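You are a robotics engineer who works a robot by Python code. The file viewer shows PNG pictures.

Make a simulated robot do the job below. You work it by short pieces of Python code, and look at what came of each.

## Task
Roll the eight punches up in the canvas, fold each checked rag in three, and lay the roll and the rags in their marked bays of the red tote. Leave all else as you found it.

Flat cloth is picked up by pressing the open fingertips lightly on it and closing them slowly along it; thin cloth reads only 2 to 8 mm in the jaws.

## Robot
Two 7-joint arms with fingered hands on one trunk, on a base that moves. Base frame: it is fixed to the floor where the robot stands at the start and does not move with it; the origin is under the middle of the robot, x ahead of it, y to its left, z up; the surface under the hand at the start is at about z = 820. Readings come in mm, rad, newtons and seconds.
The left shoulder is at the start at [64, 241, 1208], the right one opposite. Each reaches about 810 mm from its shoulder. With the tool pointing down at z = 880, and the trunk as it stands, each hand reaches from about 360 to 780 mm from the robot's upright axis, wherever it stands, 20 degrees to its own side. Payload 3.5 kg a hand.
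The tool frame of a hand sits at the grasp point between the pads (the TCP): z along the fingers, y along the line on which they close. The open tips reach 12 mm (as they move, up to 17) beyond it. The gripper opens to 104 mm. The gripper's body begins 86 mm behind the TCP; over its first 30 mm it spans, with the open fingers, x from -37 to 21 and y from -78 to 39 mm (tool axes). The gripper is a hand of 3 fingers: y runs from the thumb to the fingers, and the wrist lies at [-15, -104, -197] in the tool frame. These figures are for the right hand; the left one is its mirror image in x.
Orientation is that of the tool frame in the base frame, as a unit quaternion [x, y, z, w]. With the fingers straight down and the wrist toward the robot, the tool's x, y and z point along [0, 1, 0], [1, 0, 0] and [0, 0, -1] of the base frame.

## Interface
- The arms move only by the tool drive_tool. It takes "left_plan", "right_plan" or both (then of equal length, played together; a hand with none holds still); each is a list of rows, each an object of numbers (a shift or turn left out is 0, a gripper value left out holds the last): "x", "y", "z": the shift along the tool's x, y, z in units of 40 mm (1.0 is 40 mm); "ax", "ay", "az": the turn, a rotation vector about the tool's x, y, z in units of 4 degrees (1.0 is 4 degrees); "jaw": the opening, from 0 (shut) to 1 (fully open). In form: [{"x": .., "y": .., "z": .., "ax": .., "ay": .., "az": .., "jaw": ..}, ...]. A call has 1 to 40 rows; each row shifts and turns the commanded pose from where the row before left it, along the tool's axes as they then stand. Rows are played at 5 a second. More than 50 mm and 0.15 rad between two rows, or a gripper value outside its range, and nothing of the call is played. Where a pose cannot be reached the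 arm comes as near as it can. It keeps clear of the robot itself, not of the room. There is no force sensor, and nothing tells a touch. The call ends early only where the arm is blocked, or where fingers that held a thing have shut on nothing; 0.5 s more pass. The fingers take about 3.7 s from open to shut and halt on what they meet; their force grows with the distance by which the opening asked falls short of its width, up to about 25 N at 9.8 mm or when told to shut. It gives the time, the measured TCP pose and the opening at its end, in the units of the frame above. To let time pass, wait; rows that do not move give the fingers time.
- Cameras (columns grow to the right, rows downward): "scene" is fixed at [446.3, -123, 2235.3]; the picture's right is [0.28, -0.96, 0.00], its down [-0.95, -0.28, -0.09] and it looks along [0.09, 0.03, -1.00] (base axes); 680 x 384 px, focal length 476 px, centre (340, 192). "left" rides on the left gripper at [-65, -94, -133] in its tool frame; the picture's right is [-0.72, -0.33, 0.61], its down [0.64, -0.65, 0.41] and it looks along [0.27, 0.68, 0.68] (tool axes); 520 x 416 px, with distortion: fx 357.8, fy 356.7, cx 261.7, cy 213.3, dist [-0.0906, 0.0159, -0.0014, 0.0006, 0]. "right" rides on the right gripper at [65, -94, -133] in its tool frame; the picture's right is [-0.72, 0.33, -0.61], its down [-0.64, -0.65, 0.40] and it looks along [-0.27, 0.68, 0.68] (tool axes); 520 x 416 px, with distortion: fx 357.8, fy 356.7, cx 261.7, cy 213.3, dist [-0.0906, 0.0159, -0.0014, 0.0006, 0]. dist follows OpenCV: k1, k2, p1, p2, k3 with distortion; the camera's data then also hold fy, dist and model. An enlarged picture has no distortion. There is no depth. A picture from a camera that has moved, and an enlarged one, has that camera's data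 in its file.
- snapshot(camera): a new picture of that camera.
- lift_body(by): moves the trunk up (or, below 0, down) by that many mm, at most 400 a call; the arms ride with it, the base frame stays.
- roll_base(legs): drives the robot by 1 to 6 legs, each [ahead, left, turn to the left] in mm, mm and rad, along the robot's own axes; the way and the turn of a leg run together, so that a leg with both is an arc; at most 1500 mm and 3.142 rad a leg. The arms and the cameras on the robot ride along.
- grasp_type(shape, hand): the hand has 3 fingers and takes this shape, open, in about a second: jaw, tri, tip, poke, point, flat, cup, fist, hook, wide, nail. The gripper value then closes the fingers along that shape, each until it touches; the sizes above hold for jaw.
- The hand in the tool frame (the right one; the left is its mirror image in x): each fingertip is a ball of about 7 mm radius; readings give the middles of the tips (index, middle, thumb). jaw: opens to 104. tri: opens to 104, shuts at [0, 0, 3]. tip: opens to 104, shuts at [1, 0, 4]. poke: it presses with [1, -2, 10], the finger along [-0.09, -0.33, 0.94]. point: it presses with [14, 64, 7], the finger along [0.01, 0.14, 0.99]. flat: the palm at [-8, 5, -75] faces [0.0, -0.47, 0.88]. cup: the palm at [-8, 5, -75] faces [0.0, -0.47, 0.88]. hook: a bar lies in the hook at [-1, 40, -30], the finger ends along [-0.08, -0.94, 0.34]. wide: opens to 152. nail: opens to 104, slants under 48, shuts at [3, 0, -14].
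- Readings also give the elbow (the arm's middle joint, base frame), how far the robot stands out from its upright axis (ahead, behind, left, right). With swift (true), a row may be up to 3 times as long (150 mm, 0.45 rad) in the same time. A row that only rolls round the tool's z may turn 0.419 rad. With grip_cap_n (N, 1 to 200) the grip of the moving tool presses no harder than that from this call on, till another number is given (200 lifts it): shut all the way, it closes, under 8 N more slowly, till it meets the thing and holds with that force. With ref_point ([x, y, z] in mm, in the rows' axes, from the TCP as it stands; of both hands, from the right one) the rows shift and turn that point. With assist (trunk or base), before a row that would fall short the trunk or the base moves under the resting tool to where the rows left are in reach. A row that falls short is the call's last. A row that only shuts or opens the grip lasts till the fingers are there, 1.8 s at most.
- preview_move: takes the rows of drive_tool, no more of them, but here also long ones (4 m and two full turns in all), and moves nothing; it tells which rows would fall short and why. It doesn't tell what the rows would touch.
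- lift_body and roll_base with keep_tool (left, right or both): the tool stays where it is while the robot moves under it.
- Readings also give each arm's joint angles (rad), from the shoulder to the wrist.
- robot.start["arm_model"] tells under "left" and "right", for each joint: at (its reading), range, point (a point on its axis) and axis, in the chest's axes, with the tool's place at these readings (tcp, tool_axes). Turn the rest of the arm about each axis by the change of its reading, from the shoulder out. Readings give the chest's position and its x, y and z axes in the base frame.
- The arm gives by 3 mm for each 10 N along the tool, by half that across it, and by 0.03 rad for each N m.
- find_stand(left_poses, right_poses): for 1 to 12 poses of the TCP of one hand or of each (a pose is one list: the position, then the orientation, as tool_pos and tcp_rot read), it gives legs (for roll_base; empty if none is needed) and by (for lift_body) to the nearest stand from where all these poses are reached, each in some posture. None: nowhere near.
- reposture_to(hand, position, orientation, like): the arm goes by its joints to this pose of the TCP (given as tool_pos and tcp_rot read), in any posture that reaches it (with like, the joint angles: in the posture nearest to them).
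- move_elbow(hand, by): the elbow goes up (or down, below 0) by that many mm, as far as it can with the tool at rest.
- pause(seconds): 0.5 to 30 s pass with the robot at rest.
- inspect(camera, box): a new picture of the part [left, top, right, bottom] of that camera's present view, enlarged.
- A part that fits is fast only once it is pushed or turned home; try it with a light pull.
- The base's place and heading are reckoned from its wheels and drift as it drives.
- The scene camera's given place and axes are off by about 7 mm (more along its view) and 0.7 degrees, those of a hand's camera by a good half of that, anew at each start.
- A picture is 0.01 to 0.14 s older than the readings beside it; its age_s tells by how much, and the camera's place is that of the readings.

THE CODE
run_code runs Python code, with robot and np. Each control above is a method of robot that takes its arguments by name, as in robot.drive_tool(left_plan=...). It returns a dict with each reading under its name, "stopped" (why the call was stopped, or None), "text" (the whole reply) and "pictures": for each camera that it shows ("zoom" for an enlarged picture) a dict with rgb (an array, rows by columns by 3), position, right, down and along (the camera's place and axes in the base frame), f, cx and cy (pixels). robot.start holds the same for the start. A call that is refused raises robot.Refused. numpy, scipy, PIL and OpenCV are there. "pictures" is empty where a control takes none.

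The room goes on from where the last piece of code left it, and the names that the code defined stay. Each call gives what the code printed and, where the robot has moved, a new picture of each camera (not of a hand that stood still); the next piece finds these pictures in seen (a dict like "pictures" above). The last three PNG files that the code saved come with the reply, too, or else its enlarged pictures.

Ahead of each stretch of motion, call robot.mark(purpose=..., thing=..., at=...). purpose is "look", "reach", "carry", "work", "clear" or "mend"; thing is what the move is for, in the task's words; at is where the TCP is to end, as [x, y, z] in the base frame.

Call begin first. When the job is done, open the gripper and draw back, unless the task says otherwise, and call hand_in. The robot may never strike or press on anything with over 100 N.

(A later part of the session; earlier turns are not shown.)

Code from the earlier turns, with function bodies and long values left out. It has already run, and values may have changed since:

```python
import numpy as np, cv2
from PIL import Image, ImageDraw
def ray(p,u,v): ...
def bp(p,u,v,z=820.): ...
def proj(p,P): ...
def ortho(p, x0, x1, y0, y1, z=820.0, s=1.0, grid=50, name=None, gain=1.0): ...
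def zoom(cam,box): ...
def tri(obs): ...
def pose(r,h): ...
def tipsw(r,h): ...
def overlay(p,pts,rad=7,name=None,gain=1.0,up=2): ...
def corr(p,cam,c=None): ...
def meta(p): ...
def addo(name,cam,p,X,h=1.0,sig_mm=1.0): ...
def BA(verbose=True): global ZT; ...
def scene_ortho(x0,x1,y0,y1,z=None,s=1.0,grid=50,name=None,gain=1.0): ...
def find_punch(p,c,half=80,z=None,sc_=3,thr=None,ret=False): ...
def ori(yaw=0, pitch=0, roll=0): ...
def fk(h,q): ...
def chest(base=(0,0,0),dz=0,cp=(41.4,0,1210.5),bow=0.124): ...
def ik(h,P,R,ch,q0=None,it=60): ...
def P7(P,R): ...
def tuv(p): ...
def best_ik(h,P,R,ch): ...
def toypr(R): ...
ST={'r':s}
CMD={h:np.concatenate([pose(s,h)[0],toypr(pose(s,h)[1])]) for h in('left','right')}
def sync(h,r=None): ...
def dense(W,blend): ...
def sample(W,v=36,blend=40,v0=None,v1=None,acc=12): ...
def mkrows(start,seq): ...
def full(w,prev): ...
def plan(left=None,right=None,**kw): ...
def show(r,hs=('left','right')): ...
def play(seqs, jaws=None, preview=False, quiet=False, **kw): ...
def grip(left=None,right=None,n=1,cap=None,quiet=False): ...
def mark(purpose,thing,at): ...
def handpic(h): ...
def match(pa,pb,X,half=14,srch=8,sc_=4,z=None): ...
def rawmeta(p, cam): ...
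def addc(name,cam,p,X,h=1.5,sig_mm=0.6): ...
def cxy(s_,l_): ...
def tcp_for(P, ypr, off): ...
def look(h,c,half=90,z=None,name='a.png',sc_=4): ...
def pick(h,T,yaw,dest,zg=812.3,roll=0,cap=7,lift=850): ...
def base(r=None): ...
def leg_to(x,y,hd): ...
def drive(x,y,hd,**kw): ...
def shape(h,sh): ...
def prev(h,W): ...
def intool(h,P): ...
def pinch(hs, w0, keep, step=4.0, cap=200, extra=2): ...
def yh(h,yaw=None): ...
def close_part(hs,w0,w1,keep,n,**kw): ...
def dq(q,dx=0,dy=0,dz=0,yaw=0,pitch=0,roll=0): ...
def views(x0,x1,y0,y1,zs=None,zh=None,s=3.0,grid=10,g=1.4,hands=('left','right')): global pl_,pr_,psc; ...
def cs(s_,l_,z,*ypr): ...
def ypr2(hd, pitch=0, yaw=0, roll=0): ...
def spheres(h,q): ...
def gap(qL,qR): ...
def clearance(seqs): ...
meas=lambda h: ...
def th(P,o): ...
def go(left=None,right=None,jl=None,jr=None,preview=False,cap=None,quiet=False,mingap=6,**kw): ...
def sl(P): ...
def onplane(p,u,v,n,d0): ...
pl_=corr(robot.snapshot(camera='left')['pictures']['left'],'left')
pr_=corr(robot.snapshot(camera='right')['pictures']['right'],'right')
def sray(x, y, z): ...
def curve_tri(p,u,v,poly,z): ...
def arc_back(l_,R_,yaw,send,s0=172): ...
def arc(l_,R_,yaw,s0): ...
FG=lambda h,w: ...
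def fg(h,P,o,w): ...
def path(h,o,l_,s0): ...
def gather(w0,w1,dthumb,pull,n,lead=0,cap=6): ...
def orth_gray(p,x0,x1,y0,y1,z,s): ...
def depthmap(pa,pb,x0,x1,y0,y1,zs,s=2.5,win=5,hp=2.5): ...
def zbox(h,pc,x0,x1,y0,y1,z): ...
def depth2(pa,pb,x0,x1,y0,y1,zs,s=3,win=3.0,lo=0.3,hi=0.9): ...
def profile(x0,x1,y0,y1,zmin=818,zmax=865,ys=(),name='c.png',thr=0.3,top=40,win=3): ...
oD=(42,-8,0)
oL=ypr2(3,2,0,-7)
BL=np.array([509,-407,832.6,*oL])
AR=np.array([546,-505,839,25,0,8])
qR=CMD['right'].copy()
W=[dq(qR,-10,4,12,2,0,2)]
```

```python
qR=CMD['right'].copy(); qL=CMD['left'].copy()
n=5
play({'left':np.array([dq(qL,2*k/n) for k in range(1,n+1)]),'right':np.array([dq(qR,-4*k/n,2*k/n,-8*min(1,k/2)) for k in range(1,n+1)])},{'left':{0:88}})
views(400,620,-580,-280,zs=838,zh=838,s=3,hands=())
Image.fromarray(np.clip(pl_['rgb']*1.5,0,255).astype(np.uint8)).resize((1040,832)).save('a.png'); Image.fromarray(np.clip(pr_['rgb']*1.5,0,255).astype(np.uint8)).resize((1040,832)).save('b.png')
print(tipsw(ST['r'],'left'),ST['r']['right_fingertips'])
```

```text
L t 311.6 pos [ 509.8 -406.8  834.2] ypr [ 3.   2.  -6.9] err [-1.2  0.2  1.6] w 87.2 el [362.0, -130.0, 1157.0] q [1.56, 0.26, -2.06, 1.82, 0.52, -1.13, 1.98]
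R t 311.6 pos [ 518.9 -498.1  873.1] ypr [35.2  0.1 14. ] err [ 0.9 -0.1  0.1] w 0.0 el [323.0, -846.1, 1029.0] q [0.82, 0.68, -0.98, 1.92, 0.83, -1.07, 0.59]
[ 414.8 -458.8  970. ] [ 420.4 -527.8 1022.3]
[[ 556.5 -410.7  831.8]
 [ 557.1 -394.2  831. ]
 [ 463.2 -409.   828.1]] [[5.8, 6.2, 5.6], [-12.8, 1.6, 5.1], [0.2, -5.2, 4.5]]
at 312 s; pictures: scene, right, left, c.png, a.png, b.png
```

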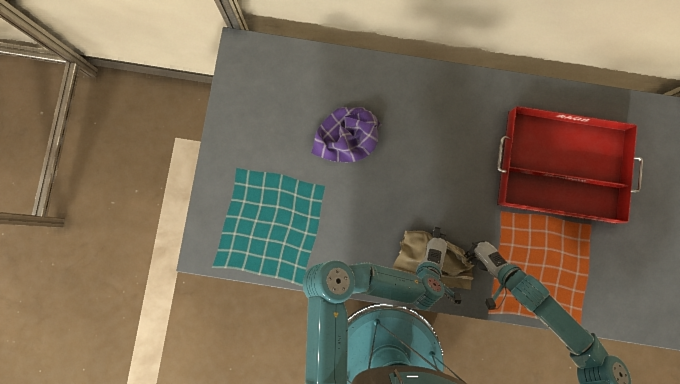

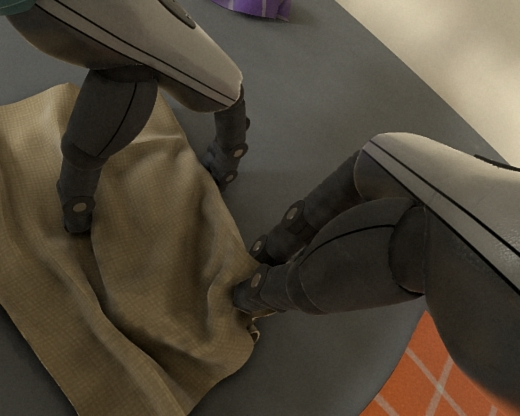

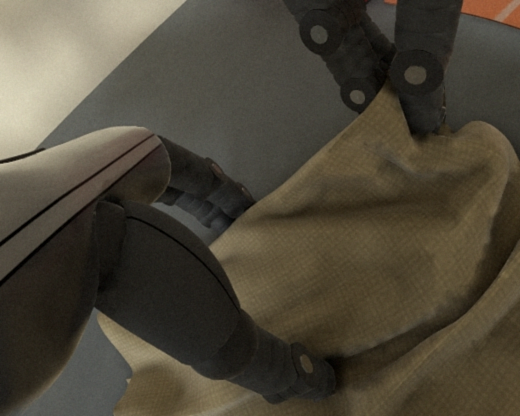

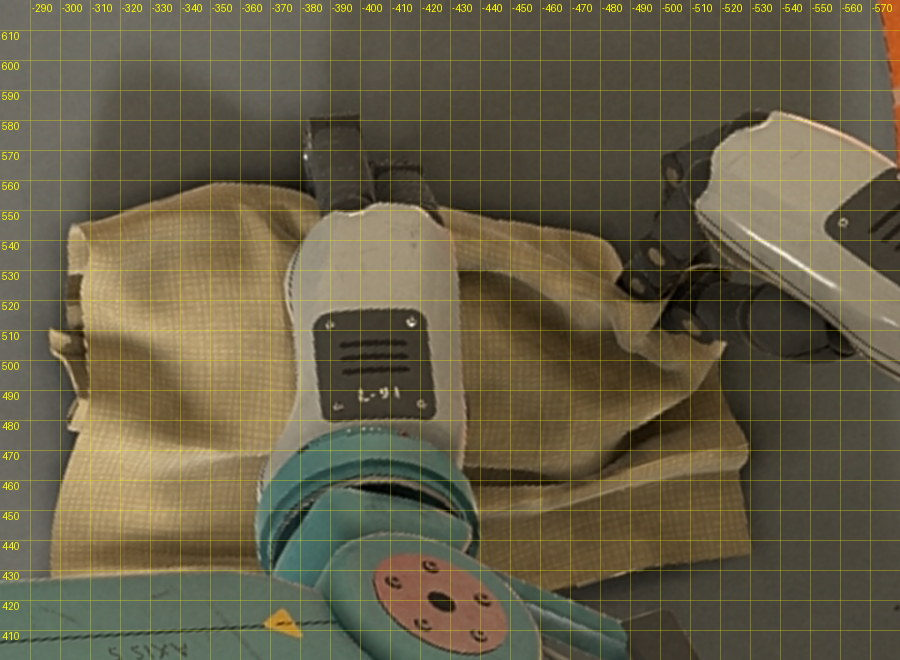

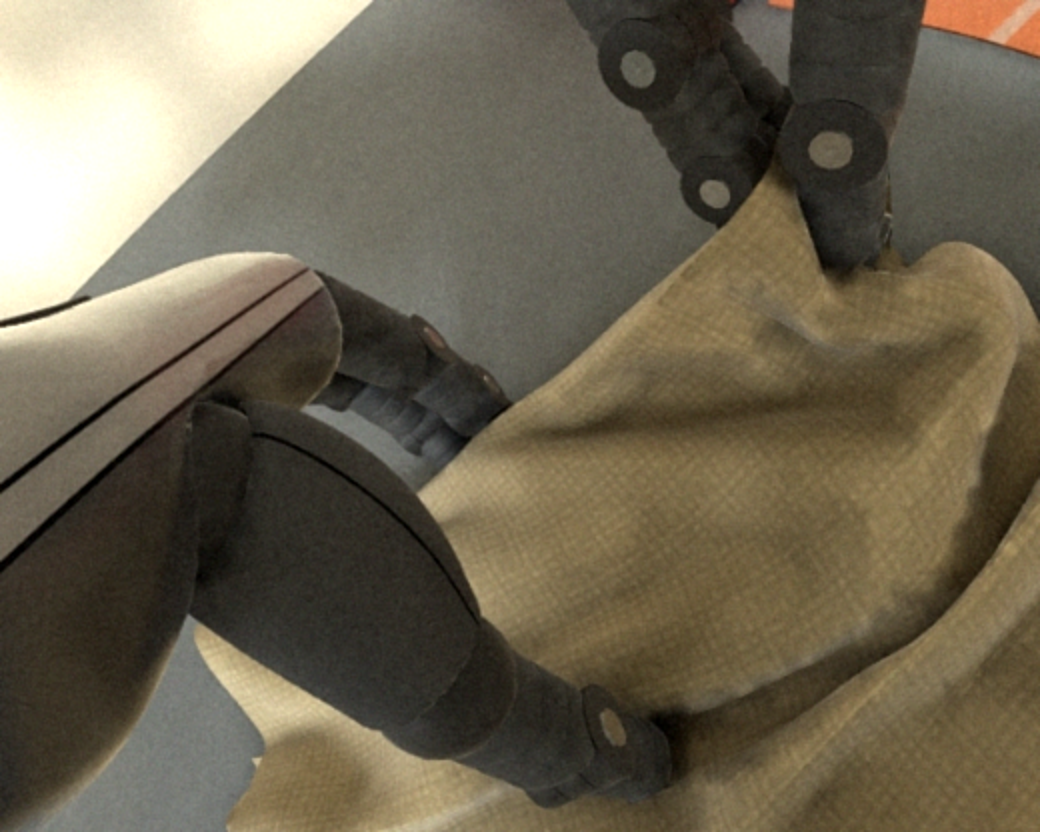

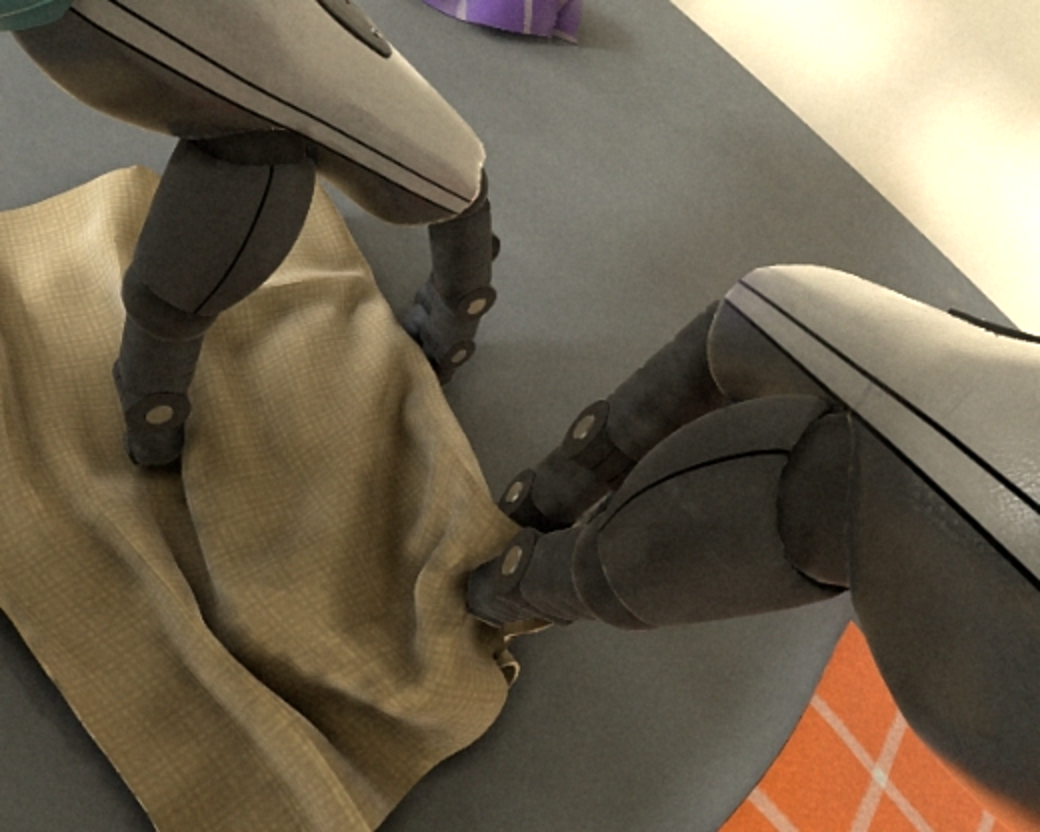

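```python
qL=CMD['left'].copy()
n=8
play({'left':np.array([dq(qL,-4*k/n,0,-0.5) for k in range(1,n+1)])},{'left':{0:74,2:64,4:56,6:50}},grip_cap_n=16)
views(400,620,-580,-280,zs=838,zh=838,s=3,hands=())
Image.fromarray(np.clip(pl_['rgb']*1.5,0,255).astype(np.uint8)).resize((1040,832)).save('a.png'); Image.fromarray(np.clip(pr_['rgb']*1.5,0,255).astype(np.uint8)).resize((1040,832)).save('b.png')
print(tipsw(ST['r'],'left'),ST['r']['right_fingertips'])
```

```text
L t 314.4 pos [ 507.6 -406.8  834. ] ypr [ 2.9  2.2 -7. ] err [0.6 0.2 1.9] w 76.0 el [361.0, -129.0, 1156.0] q [1.56, 0.27, -2.06, 1.83, 0.51, -1.14, 1.99]
[ 411.7 -459.1  969.7] [ 420.5 -527.9 1022.3]
[[ 552.2 -411.3  832.8]
 [ 553.4 -395.   830.1]
 [ 462.8 -410.3  828.9]] [[5.8, 6.2, 5.6], [-12.8, 1.6, 5.1], [0.2, -5.2, 4.5]]
at 314 s; pictures: scene, left, c.png, a.png, b.png
```

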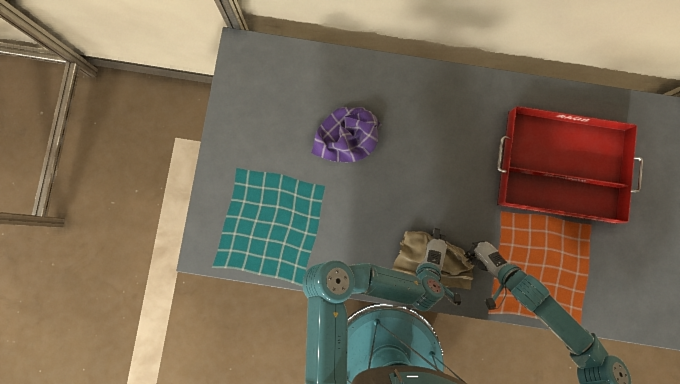

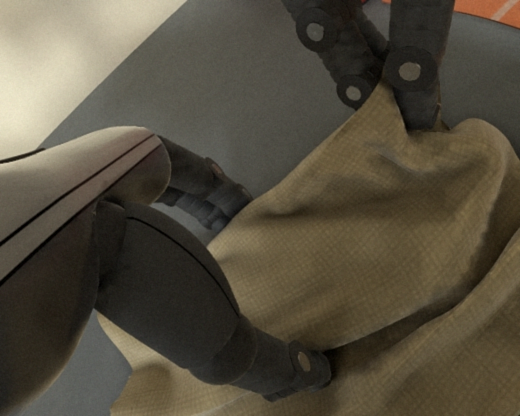

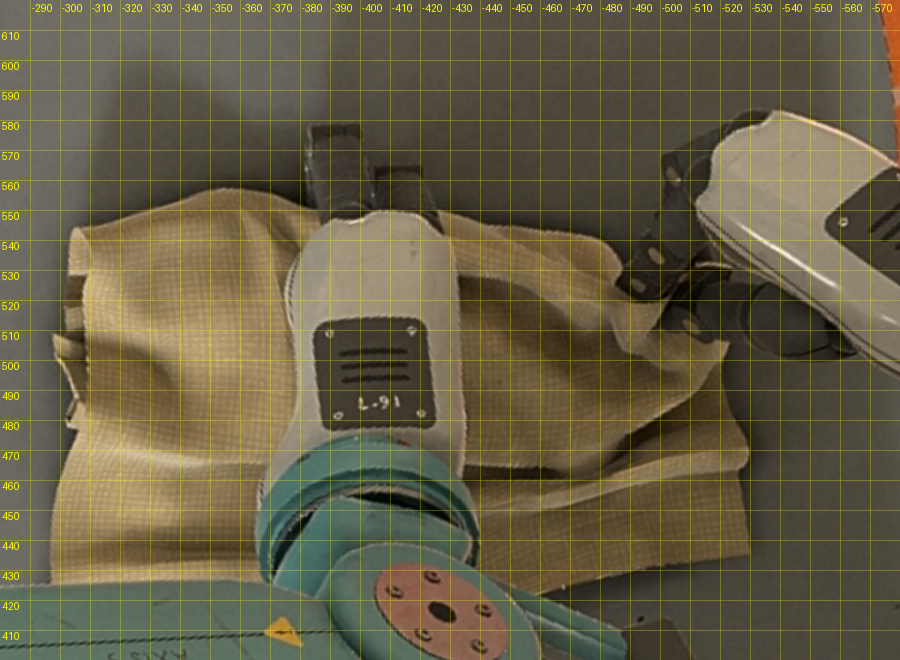

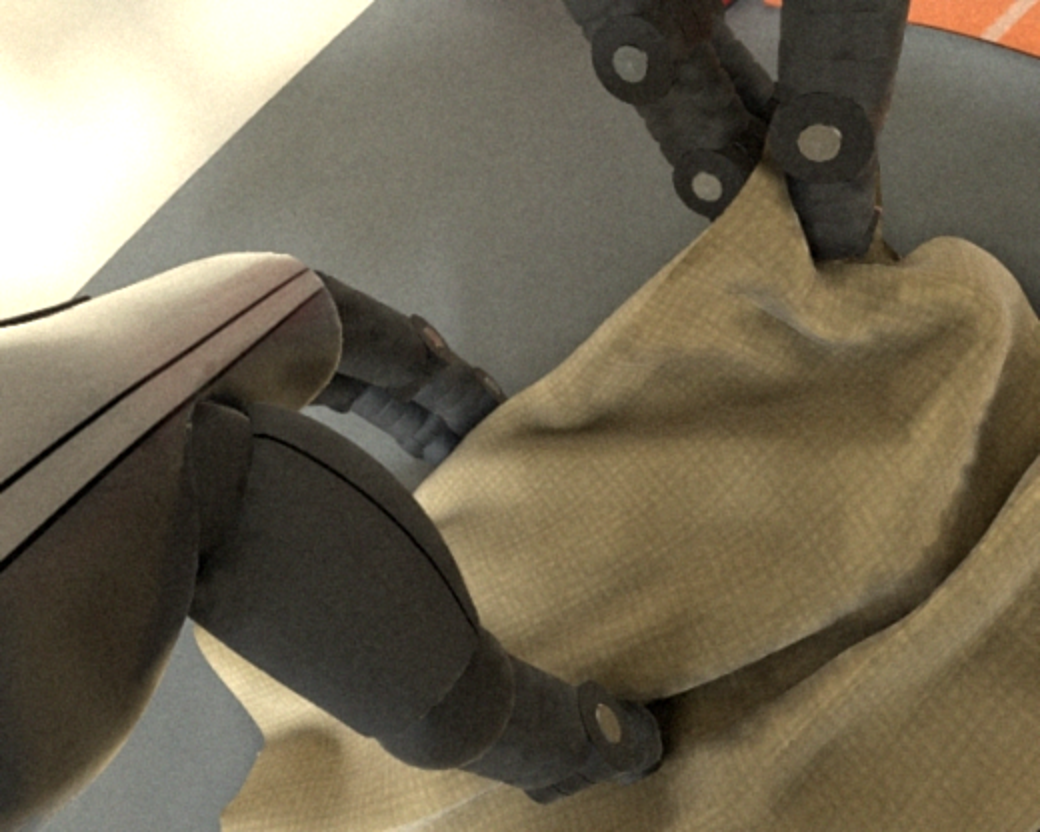

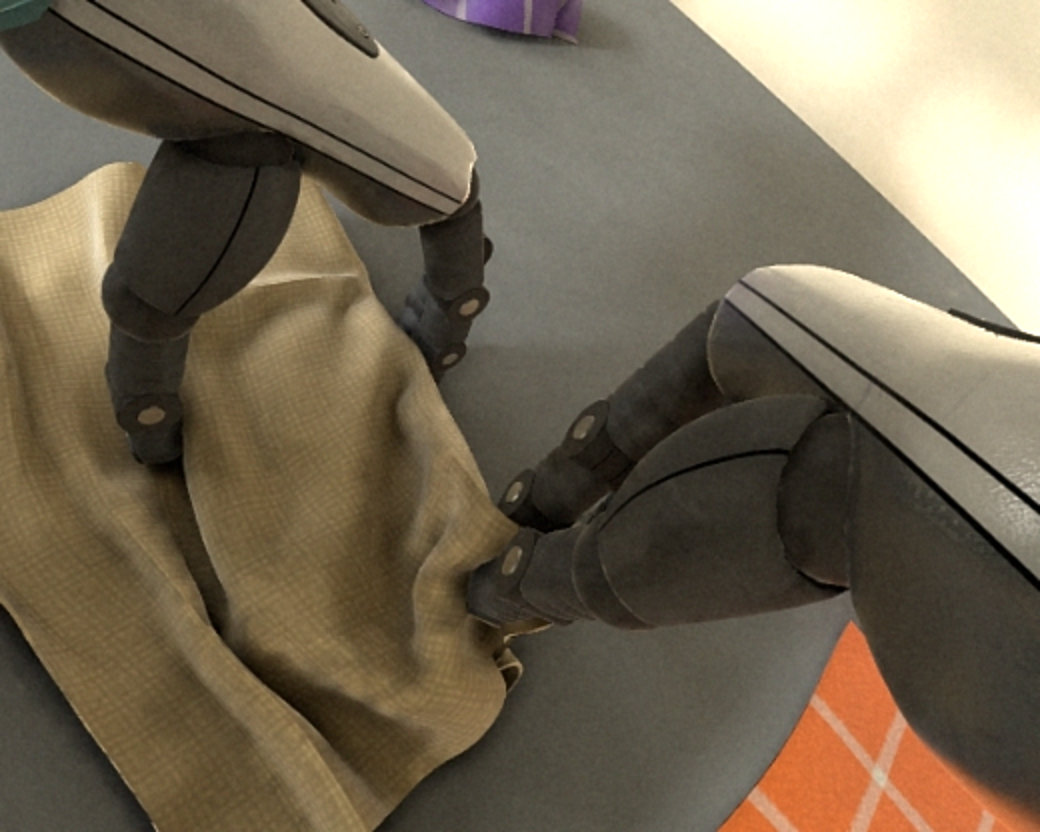

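```python
qR=CMD['right'].copy(); qL=CMD['left'].copy()
WL=[dq(qL,20,1,2.5),dq(qL,60,4,2.5)]
WR=[(560,-503,852,32,0,12),(618,-509,838,26,0,10)]
seqs=plan(WL,WR,v=11,blend=15); print(clearance(seqs))
mark('work','canvas roll',WL[-1])
go(WL,WR,v=11,blend=15)
grip(right=36,n=2,quiet=True)
qR=CMD['right'].copy()
Pd=np.array([468,-409.])
WR=[dq(qR,0,-6,35),(540,-535,890,36,-4,8),(445,-490,880,42,-8,0),fg('right',(*Pd,850),oD,72)]
seqs=plan(None,WR,v=30,blend=20); print(clearance(seqs))
mark('reach','canvas tail',WR[-1])
go(None,WR,jr={3:72},v=30,blend=20)
views(420,660,-580,-280,zs=835,zh=825,s=3,hands=())
Image.fromarray(np.clip(pl_['rgb']*1.5,0,255).astype(np.uint8)).resize((1040,832)).save('a.png'); Image.fromarray(np.clip(pr_['rgb']*1.5,0,255).astype(np.uint8)).resize((1040,832)).save('b.png')
print(tipsw(ST['r'],'left'))
```

```text
((np.float64(30.6), (np.int64(0), np.int64(0))), 7, 10)
L t 317.0 pos [ 566.6 -402.8  835.9] ypr [ 3.   2.3 -7. ] err [-0.4  0.2  1.3] w 74.0 el [365.0, -141.0, 1161.0] q [1.57, 0.23, -2.04, 1.6, 0.61, -0.98, 1.85]
R t 317.0 pos [ 618.5 -509.4  838.5] ypr [26.1  0.3  9.8] err [ 0.5 -0.4  0.5] w 0.0 el [352.0, -801.0, 1030.0] q [0.92, 0.52, -1.0, 1.52, 0.76, -0.98, 0.53]
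((np.float64(-26.7), (np.int64(0), np.int64(4))), 9, 12)
Traceback (most recent call last):
  File "code117", line 13, in <module>
    go(None,WR,jr={3:72},v=30,blend=20)
    ~~^^^^^^^^^^^^^^^^^^^^^^^^^^^^^^^^^
  File "code63", line 7, in go
    if g<mingap and g<g0: raise RuntimeError(f'hands too close: {g} spheres {ij} row {k}/{n}')
                          ^^^^^^^^^^^^^^^^^^^^^^^^^^^^^^^^^^^^^^^^^^^^^^^^^^^^^^^^^^^^^^^^^^^^
RuntimeError: hands too close: -26.7 spheres (np.int64(0), np.int64(4)) row 9/12
at 318 s; pictures: scene, right, left
```

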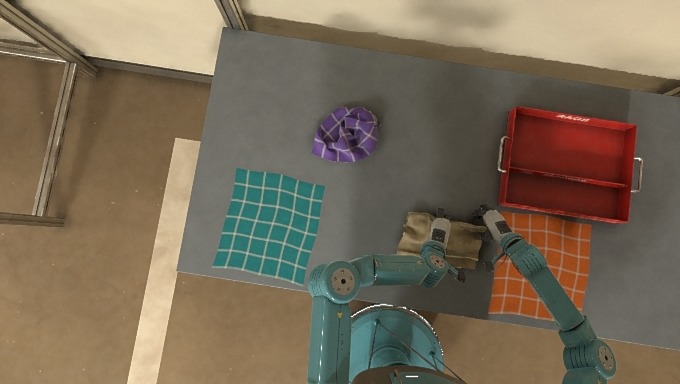

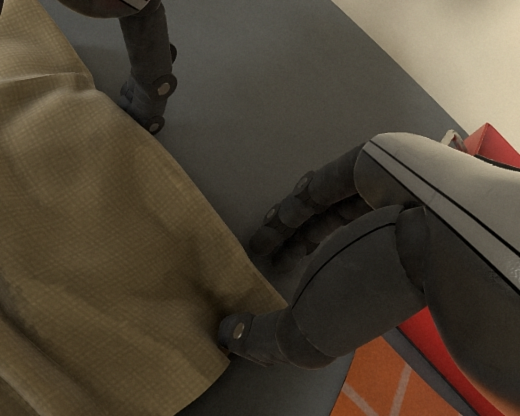

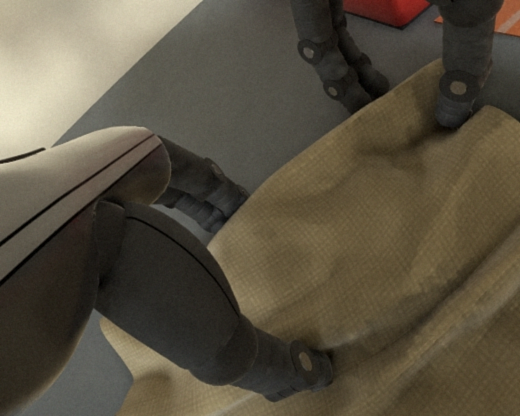

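```python
views(420,660,-580,-280,zs=828,zh=825,s=3,hands=())
qL2=np.array([568,-403,837.5,*ypr2(3,0,0,-12)])
for yw in (42,55,65):
  for rr in (0,10,20):
    for pt in (-8,-14,-2):
        o=(yw,pt,rr); q=np.array(fg('right',(462,-410,826),o,60)); tips=q[:3]+ori(*o).apply(np.array([[6.5,37,4],[-11,37,3.5],[0,-38,3]]))
        print(o,gap(CMD['left'],q)[0],gap(qL2,q)[0],gap(qL2,dq(q,0,0,20))[0],np.round(tips[:,2],1))
```

```text
[ 470.6 -455.   971.3] [ 511.1 -514.   984.1]
(42, -8, 0) -3.3 5.1 -5.2 [825.5 826.  836.9]
(42, -14, 0) -11.7 -6.2 -11.7 [825.5 826.  844.6]
(42, -2, 0) 7.4 15.0 1.5 [825.5 826.  829.1]
(42, -8, 10) -14.5 -1.4 -15.0 [827.1 824.5 837.4]
(42, -14, 10) -26.3 -14.7 -23.0 [827.  824.6 845. ]
(42, -2, 10) -1.7 9.3 -6.7 [827.1 824.5 829.5]
(42, -8, 20) -14.3 2.0 -14.2 [828.6 823.1 837.7]
(42, -14, 20) -27.2 -10.8 -21.3 [828.5 823.2 845.4]
(42, -2, 20) -2.0 11.5 -5.9 [828.6 823.1 829.9]
(55, -8, 0) -12.8 -2.0 -9.8 [825.5 826.  836.9]
(55, -14, 0) -20.2 -12.8 -19.3 [825.5 826.  844.6]
(55, -2, 0) -2.2 10.5 -4.3 [825.5 826.  829.1]
(55, -8, 10) -23.2 -7.9 -19.0 [827.1 824.5 837.4]
(55, -14, 10) -34.6 -20.8 -31.1 [827.  824.6 845. ]
(55, -2, 10) -9.9 5.5 -12.0 [827.1 824.5 829.5]
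(55, -8, 20) -19.4 -2.7 -16.5 [828.6 823.1 837.7]
(55, -14, 20) -30.4 -14.7 -26.6 [828.5 823.2 845.4]
(55, -2, 20) -6.5 8.9 -9.5 [828.6 823.1 829.9]
(65, -8, 0) -20.1 -7.3 -15.4 [825.5 826.  836.9]
(65, -14, 0) -26.7 -17.8 -25.4 [825.5 826.  844.6]
(65, -2, 0) -9.3 5.2 -8.6 [825.5 826.  829.1]
(65, -8, 10) -28.5 -12.1 -22.8 [827.1 824.5 837.4]
(65, -14, 10) -39.0 -24.6 -36.9 [827.  824.6 845. ]
(65, -2, 10) -15.1 1.6 -15.3 [827.1 824.5 829.5]
(65, -8, 20) -20.3 -5.0 -16.6 [828.6 823.1 837.7]
(65, -14, 20) -29.0 -16.0 -28.5 [828.5 823.2 845.4]
(65, -2, 20) -8.6 7.4 -10.8 [828.6 823.1 829.9]
at 318 s; pictures: c.png
```

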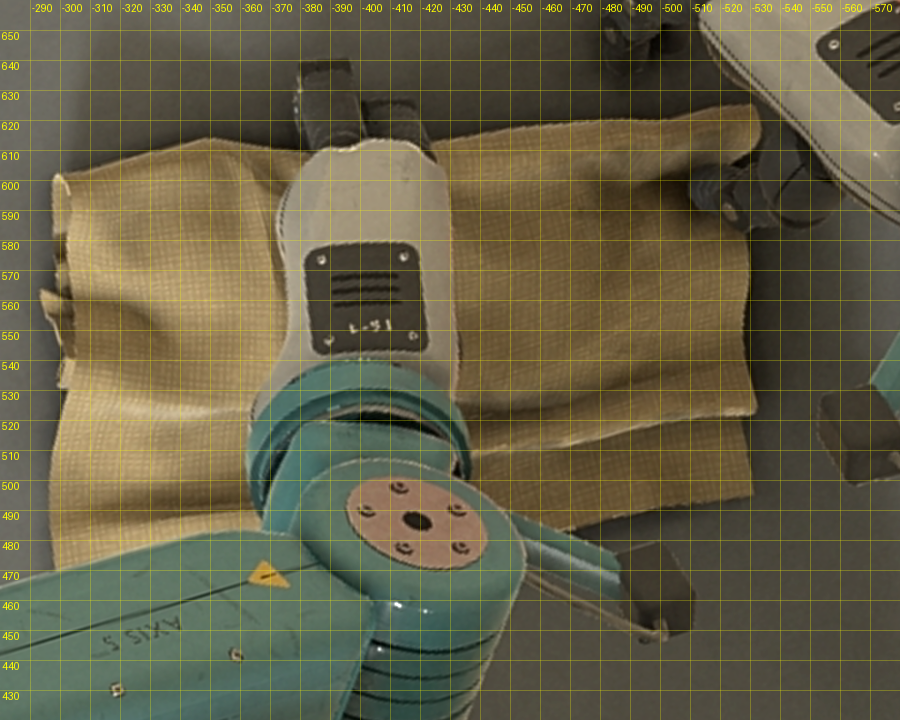

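```python
ch=(np.array(ST['r']['chest position']),np.array(ST['r']['chest axes']).T)
T0=np.array([[6,7,4],[-11,7,4],[0,-8,3.]])
for rl in(-12,-18):
  qL2=np.array([568,-403,837.5,*ypr2(3,0,0,rl)])
  for yw in (15,30,45):
    for pt in (12,22,32):
        o=(yw,pt,0); q=np.array([*tcp_for((474,-408,827),o,T0[2]),*o]); tips=q[:3]+ori(*o).apply(T0)
        b=best_ik('right',dq(q,-45)[:3],ori(*o),ch)
        print(rl,o,gap(qL2,q),gap(qL2,dq(q,0,0,15))[0],np.round(tips[:,2],1),round(b[1],1),round(b[3],2))
```

```text
-12 (15, 12, 0) (np.float64(-14.8), (np.int64(6), np.int64(9))) -24.4 [829.1 829.1 827. ] 0.2 0.49
-12 (15, 22, 0) (np.float64(-10.4), (np.int64(6), np.int64(9))) -15.8 [831.7 831.7 827. ] 0.0 0.49
-12 (15, 32, 0) (np.float64(-1.7), (np.int64(6), np.int64(9))) -4.9 [834.1 834.1 827. ] 0.0 0.53
-12 (30, 12, 0) (np.float64(-16.1), (np.int64(6), np.int64(9))) -26.3 [829.1 829.1 827. ] 0.2 0.45
-12 (30, 22, 0) (np.float64(-11.5), (np.int64(6), np.int64(9))) -17.2 [831.7 831.7 827. ] 0.0 0.43
-12 (30, 32, 0) (np.float64(-2.6), (np.int64(6), np.int64(9))) -5.8 [834.1 834.1 827. ] 0.0 0.46
-12 (45, 12, 0) (np.float64(-13.9), (np.int64(6), np.int64(9))) -23.1 [829.1 829.1 827. ] 0.2 0.45
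-12 (45, 22, 0) (np.float64(-10.7), (np.int64(6), np.int64(9))) -16.1 [831.7 831.7 827. ] 0.0 0.42
-12 (45, 32, 0) (np.float64(-2.8), (np.int64(6), np.int64(9))) -6.0 [834.1 834.1 827. ] 0.0 0.45
-18 (15, 12, 0) (np.float64(-12.3), (np.int64(6), np.int64(9))) -19.5 [829.1 829.1 827. ] 0.2 0.49
-18 (15, 22, 0) (np.float64(-7.5), (np.int64(6), np.int64(9))) -11.4 [831.7 831.7 827. ] 0.0 0.49
-18 (15, 32, 0) (np.float64(1.2), (np.int64(6), np.int64(9))) -1.0 [834.1 834.1 827. ] 0.0 0.53
-18 (30, 12, 0) (np.float64(-15.5), (np.int64(6), np.int64(9))) -23.9 [829.1 829.1 827. ] 0.2 0.45
-18 (30, 22, 0) (np.float64(-9.6), (np.int64(6), np.int64(9))) -13.9 [831.7 831.7 827. ] 0.0 0.43
-18 (30, 32, 0) (np.float64(-0.0), (np.int64(6), np.int64(9))) -2.3 [834.1 834.1 827. ] 0.0 0.46
-18 (45, 12, 0) (np.float64(-15.2), (np.int64(6), np.int64(9))) -23.5 [829.1 829.1 827. ] 0.2 0.45
-18 (45, 22, 0) (np.float64(-9.9), (np.int64(6), np.int64(9))) -14.1 [831.7 831.7 827. ] 0.0 0.42
-18 (45, 32, 0) (np.float64(-0.6), (np.int64(6), np.int64(9))) -3.0 [834.1 834.1 827. ] 0.0 0.45
at 318 s; pictures: none, as the robot has not moved
```

```python
res=[]
for rl in(-12,-20):
  qL2=np.array([568,-403,837.5,*ypr2(3,1,0,rl)])
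  for y in(-410,-422,-432):
   for yw in (20,35,50):
    for pt in (25,35,42):
      for rr in (0,15):
        o=(yw,pt,rr); q=np.array([*tcp_for((476,y,827),o,T0[2]),*o]); tips=q[:3]+ori(*o).apply(T0)
        res.append((min(gap(qL2,q)[0],gap(qL2,dq(q,0,0,12))[0]),rl,y,o,gap(qL2,q)[1],np.round(tips[:,2],1)))
for y in(-410,-422,-432):
    for r_ in sorted([x for x in res if x[2]==y],key=lambda x:-x[0])[:7]: print(r_)
Image.fromarray(np.clip(pr_['rgb']*1.5,0,255).astype(np.uint8)).resize((1040,832)).save('b.png')
```

```text
(np.float64(14.3), -20, -410, (20, 42, 15), (np.int64(6), np.int64(9)), array([837.5, 834.2, 827. ]))
(np.float64(10.6), -20, -410, (35, 42, 15), (np.int64(6), np.int64(9)), array([837.5, 834.2, 827. ]))
(np.float64(9.8), -20, -410, (20, 42, 0), (np.int64(6), np.int64(9)), array([836.3, 836.3, 827. ]))
(np.float64(9.3), -20, -410, (35, 42, 0), (np.int64(6), np.int64(9)), array([836.3, 836.3, 827. ]))
(np.float64(8.5), -20, -410, (50, 42, 0), (np.int64(6), np.int64(9)), array([836.3, 836.3, 827. ]))
(np.float64(7.6), -20, -410, (20, 35, 15), (np.int64(6), np.int64(9)), array([836.1, 832.5, 827. ]))
(np.float64(7.2), -12, -410, (20, 42, 15), (np.int64(6), np.int64(9)), array([837.5, 834.2, 827. ]))
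(np.float64(24.2), -20, -422, (20, 42, 15), (np.int64(6), np.int64(9)), array([837.5, 834.2, 827. ]))
(np.float64(20.7), -20, -422, (35, 42, 15), (np.int64(6), np.int64(9)), array([837.5, 834.2, 827. ]))
(np.float64(18.1), -20, -422, (20, 35, 15), (np.int64(6), np.int64(9)), array([836.1, 832.5, 827. ]))
(np.float64(18.1), -20, -422, (20, 42, 0), (np.int64(6), np.int64(9)), array([836.3, 836.3, 827. ]))
(np.float64(17.7), -20, -422, (35, 42, 0), (np.int64(6), np.int64(9)), array([836.3, 836.3, 827. ]))
(np.float64(17.0), -20, -422, (50, 42, 0), (np.int64(6), np.int64(9)), array([836.3, 836.3, 827. ]))
(np.float64(16.8), -20, -422, (50, 42, 15), (np.int64(6), np.int64(9)), array([837.5, 834.2, 827. ]))
(np.float64(32.1), -20, -432, (20, 42, 15), (np.int64(6), np.int64(9)), array([837.5, 834.2, 827. ]))
(np.float64(29.6), -20, -432, (35, 42, 15), (np.int64(6), np.int64(9)), array([837.5, 834.2, 827. ]))
(np.float64(27.1), -20, -432, (20, 35, 15), (np.int64(6), np.int64(9)), array([836.1, 832.5, 827. ]))
(np.float64(25.8), -20, -432, (20, 42, 0), (np.int64(6), np.int64(9)), array([836.3, 836.3, 827. ]))
(np.float64(25.8), -20, -432, (50, 42, 15), (np.int64(6), np.int64(9)), array([837.5, 834.2, 827. ]))
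(np.float64(25.5), -20, -432, (35, 42, 0), (np.int64(6), np.int64(9)), array([836.3, 836.3, 827. ]))
(np.float64(25.0), -20, -432, (50, 42, 0), (np.int64(6), np.int64(9)), array([836.3, 836.3, 827. ]))
at 318 s; pictures: b.png
```

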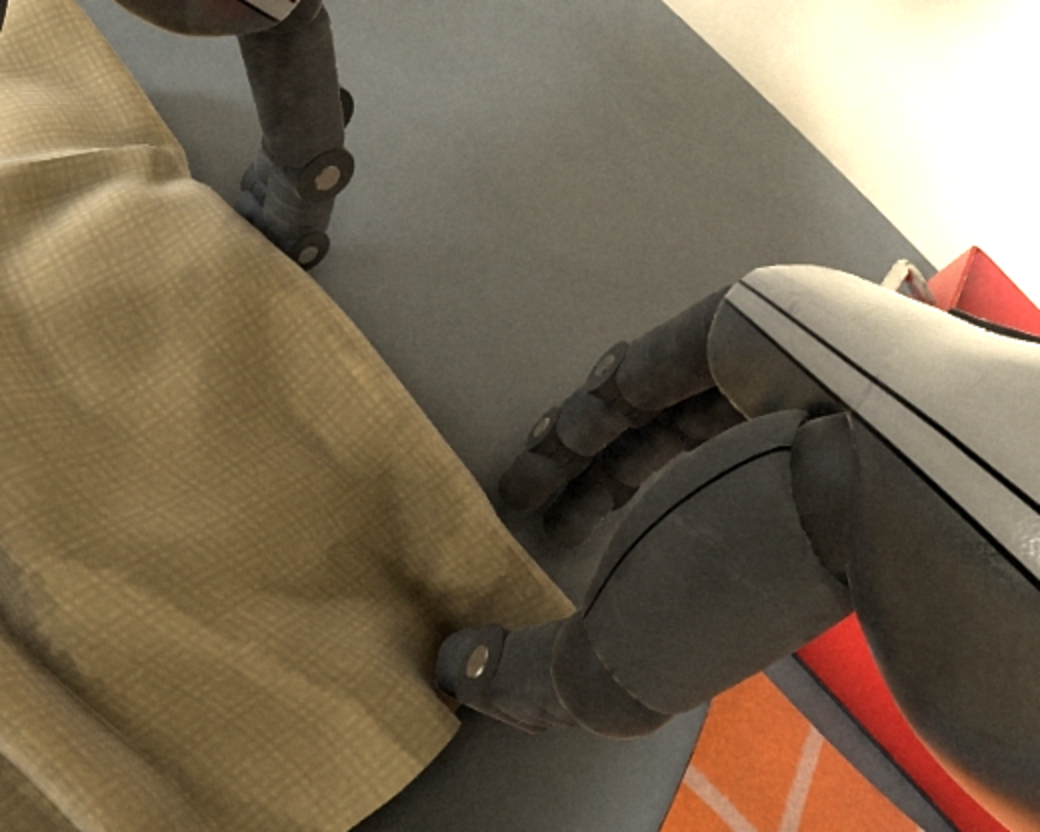

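```python
res=[]
Tw=lambda w: np.array([[6.5,w/2+7,4],[-11,w/2+7,3.5],[0,-w/2-8,3]])
for rl in(-14,-22):
  qL2=np.array([568,-403,837.5,*ypr2(3,1,0,rl)])
  for y in(-412,-425):
   for yw in (-60,-45,-30,-15,0,15,30,60,80,100):
    for pt in (-12,-5):
      for rr in (-40,-25,0,25,40,55):
        o=(yw,pt,rr); R=ori(*o); T=Tw(40); low=int(np.argmin(R.apply(T)[:2,2]))
        q=np.array([*tcp_for((478,y,827),o,T[low]),*o]); tips=q[:3]+R.apply(T)
        A_,ra=spheres('right',q)
        if tips[2,2]<831 or (A_[:9,2]-ra[:9]).min()<832: continue
        res.append((min(gap(qL2,q)[0],gap(qL2,dq(q,0,0,12))[0]),rl,y,o,tuple(int(i) for i in gap(qL2,q)[1]),np.round(tips[:,2],1)))
for y in(-412,-425):
    for r_ in sorted([x for x in res if x[2]==y],key=lambda x:-x[0])[:12]:
        o=r_[3]; q=np.array([*tcp_for((440,y,827),o,Tw(40)[1]),*o]); b=best_ik('right',q[:3],ori(*o),ch); print(r_,round(b[1],1),round(b[3],2))
```

```text
(np.float64(38.5), -22, -412, (-15, -5, 55), (6, 10), array([841. , 827. , 841.1])) 0.0 0.4
(np.float64(38.4), -22, -412, (0, -5, 55), (11, 9), array([841. , 827. , 841.1])) 0.2 0.42
(np.float64(38.2), -22, -412, (-30, -5, 55), (6, 10), array([841. , 827. , 841.1])) 0.1 0.45
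(np.float64(37.1), -22, -412, (-30, -12, 55), (6, 10), array([840.7, 827. , 847.5])) 0.0 0.41
(np.float64(37.1), -22, -412, (-15, -12, 55), (6, 10), array([840.7, 827. , 847.5])) 0.0 0.38
(np.float64(37.0), -22, -412, (-45, -5, 55), (6, 10), array([841. , 827. , 841.1])) 0.0 0.45
(np.float64(36.7), -22, -412, (0, -12, 55), (11, 9), array([840.7, 827. , 847.5])) 0.0 0.41
(np.float64(36.2), -14, -412, (-30, -5, 55), (6, 10), array([841. , 827. , 841.1])) 0.1 0.45
(np.float64(36.2), -14, -412, (-15, -5, 55), (6, 9), array([841. , 827. , 841.1])) 0.0 0.4
(np.float64(35.6), -14, -412, (-45, -5, 55), (6, 10), array([841. , 827. , 841.1])) 0.0 0.45
(np.float64(34.9), -14, -412, (-30, -12, 55), (6, 10), array([840.7, 827. , 847.5])) 0.0 0.41
(np.float64(34.6), -14, -412, (-15, -12, 55), (6, 10), array([840.7, 827. , 847.5])) 0.0 0.38
(np.float64(46.3), -22, -425, (0, -5, 55), (11, 10), array([841. , 827. , 841.1])) 0.2 0.4
(np.float64(46.1), -22, -425, (-15, -5, 55), (11, 10), array([841. , 827. , 841.1])) 0.0 0.38
(np.float64(45.2), -22, -425, (-30, -5, 55), (6, 10), array([841. , 827. , 841.1])) 0.1 0.42
(np.float64(44.9), -22, -425, (-15, -12, 55), (11, 10), array([840.7, 827. , 847.5])) 0.0 0.36
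(np.float64(44.8), -22, -425, (0, -12, 55), (11, 10), array([840.7, 827. , 847.5])) 0.1 0.4
(np.float64(44.1), -22, -425, (15, -5, 55), (11, 9), array([841. , 827. , 841.1])) 0.0 0.5
(np.float64(42.6), -22, -425, (-30, -12, 55), (6, 12), array([840.7, 827. , 847.5])) 0.0 0.38
(np.float64(42.4), -14, -425, (-15, -5, 55), (6, 10), array([841. , 827. , 841.1])) 0.0 0.38
(np.float64(42.4), -14, -425, (0, -5, 55), (6, 9), array([841. , 827. , 841.1])) 0.2 0.4
(np.float64(42.0), -14, -425, (-30, -5, 55), (6, 10), array([841. , 827. , 841.1])) 0.1 0.42
(np.float64(41.1), -14, -425, (-15, -12, 55), (6, 10), array([840.7, 827. , 847.5])) 0.0 0.36
(np.float64(41.0), -14, -425, (-30, -12, 55), (6, 10), array([840.7, 827. , 847.5])) 0.0 0.38
at 318 s; pictures: none, as the robot has not moved
```

```python
oS=(-5,-6,46); Tm=Tw(40)[1]
def mid(P,o=oS): return (*tcp_for(P,o,Tm),*o)
qR=CMD['right'].copy()
WR=[dq(qR,0,-8,30),(550,-545,885,18,-2,24),mid((478,-490,865),(0,-6,42)),mid((479,-420,843))]
seqs=plan(None,WR,v=30,blend=22); print(clearance(seqs),gap(CMD['left'],np.array(mid((479,-420,824)))))
mark('reach','canvas tail',WR[-1])
go(None,WR,jr={2:40},v=30,blend=22)
views(420,660,-580,-280,zs=828,zh=823,s=3,hands=('right',))
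Image.fromarray(np.clip(pr_['rgb']*1.5,0,255).astype(np.uint8)).resize((1040,832)).save('a.png')
print(tipsw(ST['r'],'right'))
```

```text
((np.float64(9.3), (np.int64(0), np.int64(4))), 12, 13) (np.float64(25.2), (np.int64(0), np.int64(4)))
R t 321.3 pos [ 454.4 -412.7  856.1] ypr [-5.1 -5.7 46.2] err [ 0.6 -0.1 -0. ] w 39.2 el [207.0, -790.0, 932.0] q [0.28, 0.42, -0.81, 2.1, 0.11, -1.02, 1.52]
[ 470.6 -455.   971.3] [ 367.2 -456.9 1008.7]
[[ 481.4 -408.6  855.2]
 [ 479.5 -419.8  843.1]
 [ 426.9 -408.3  858.3]]
at 321 s; pictures: scene, right, c.png, b.png, a.png
```

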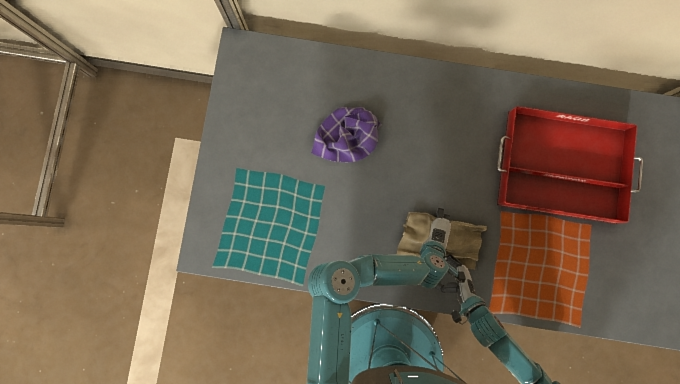

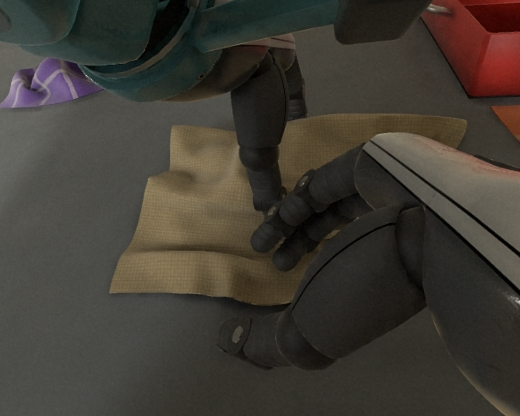

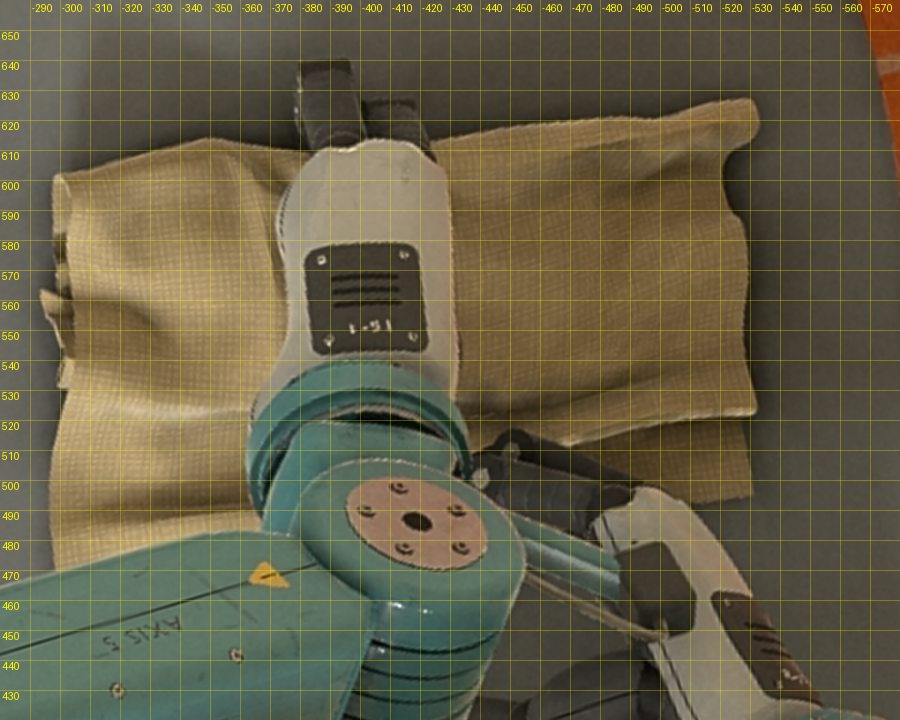

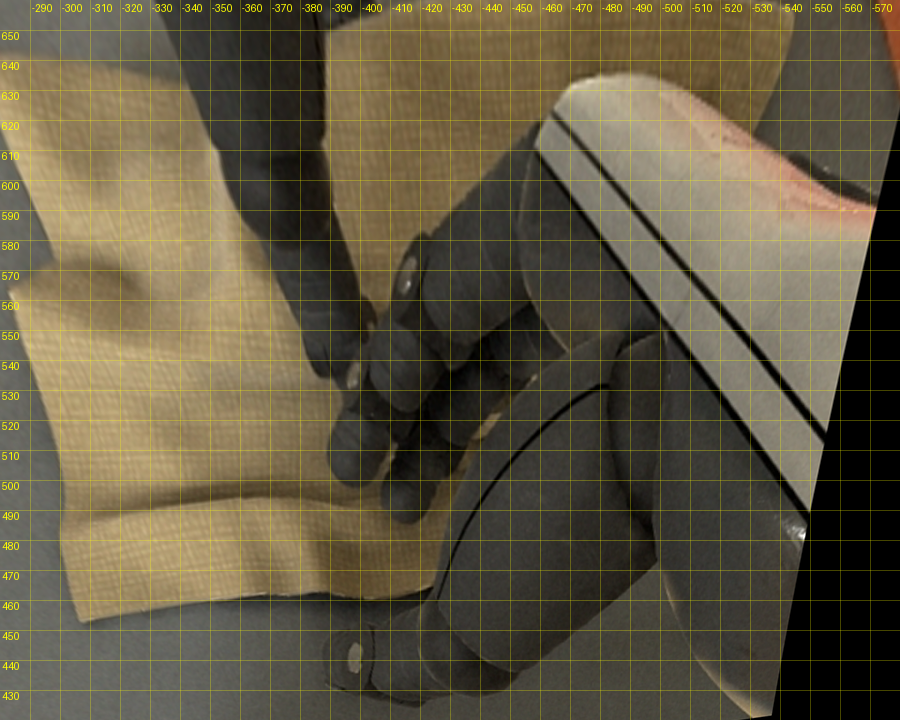

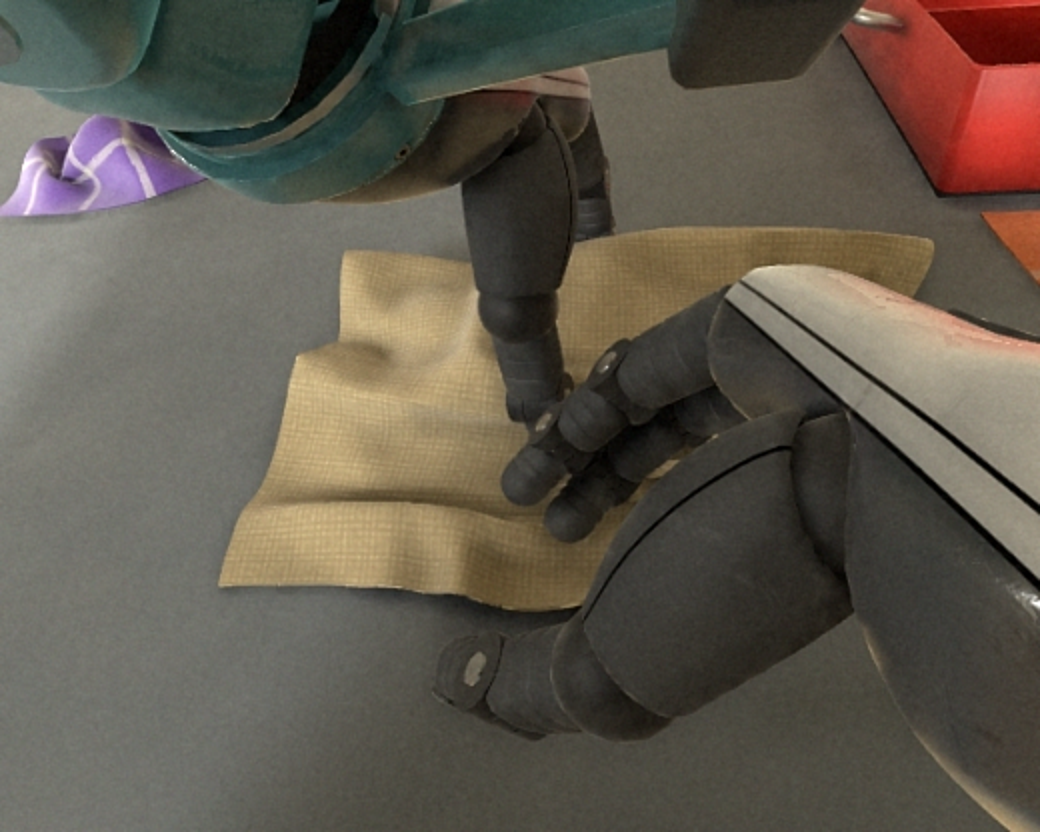

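```python
qL=CMD['left'].copy()
L1=dq(qL,2,0,1.0)
go([L1],[mid((478,-416,829))],jl=82,v=8,quiet=True)
W=[mid((476,-416,823)),mid((446,-418,823))]
mark('work','canvas tail',W[-1])
go(None,W,v=5,blend=2)
views(420,660,-580,-280,zs=828,zh=823,s=3,hands=())
Image.fromarray(np.clip(pl_['rgb']*1.5,0,255).astype(np.uint8)).resize((1040,832)).save('a.png'); Image.fromarray(np.clip(pr_['rgb']*1.5,0,255).astype(np.uint8)).resize((1040,832)).save('b.png')
print(tipsw(ST['r'],'right'),tipsw(ST['r'],'left'),ST['r']['left_gripper_width'])
```

```text
R t 324.3 pos [ 423.7 -410.8  840.8] ypr [-5.  -4.7 46.5] err [ 2.9 -0.2  4.7] w 39.2 el [179.0, -795.0, 927.0] q [0.18, 0.42, -0.84, 2.13, -0.02, -0.97, 1.55]
[ 473.1 -455.2  972.5] [ 333.7 -455.9  991.1]
[[ 450.7 -406.7  840.3]
 [ 449.  -417.9  828.2]
 [ 396.1 -406.4  842.6]] [[ 617.1 -406.   835.6]
 [ 615.8 -389.7  833.2]
 [ 518.5 -405.5  832.3]] 80.6
at 325 s; pictures: scene, right, left, c.png, a.png, b.png
```

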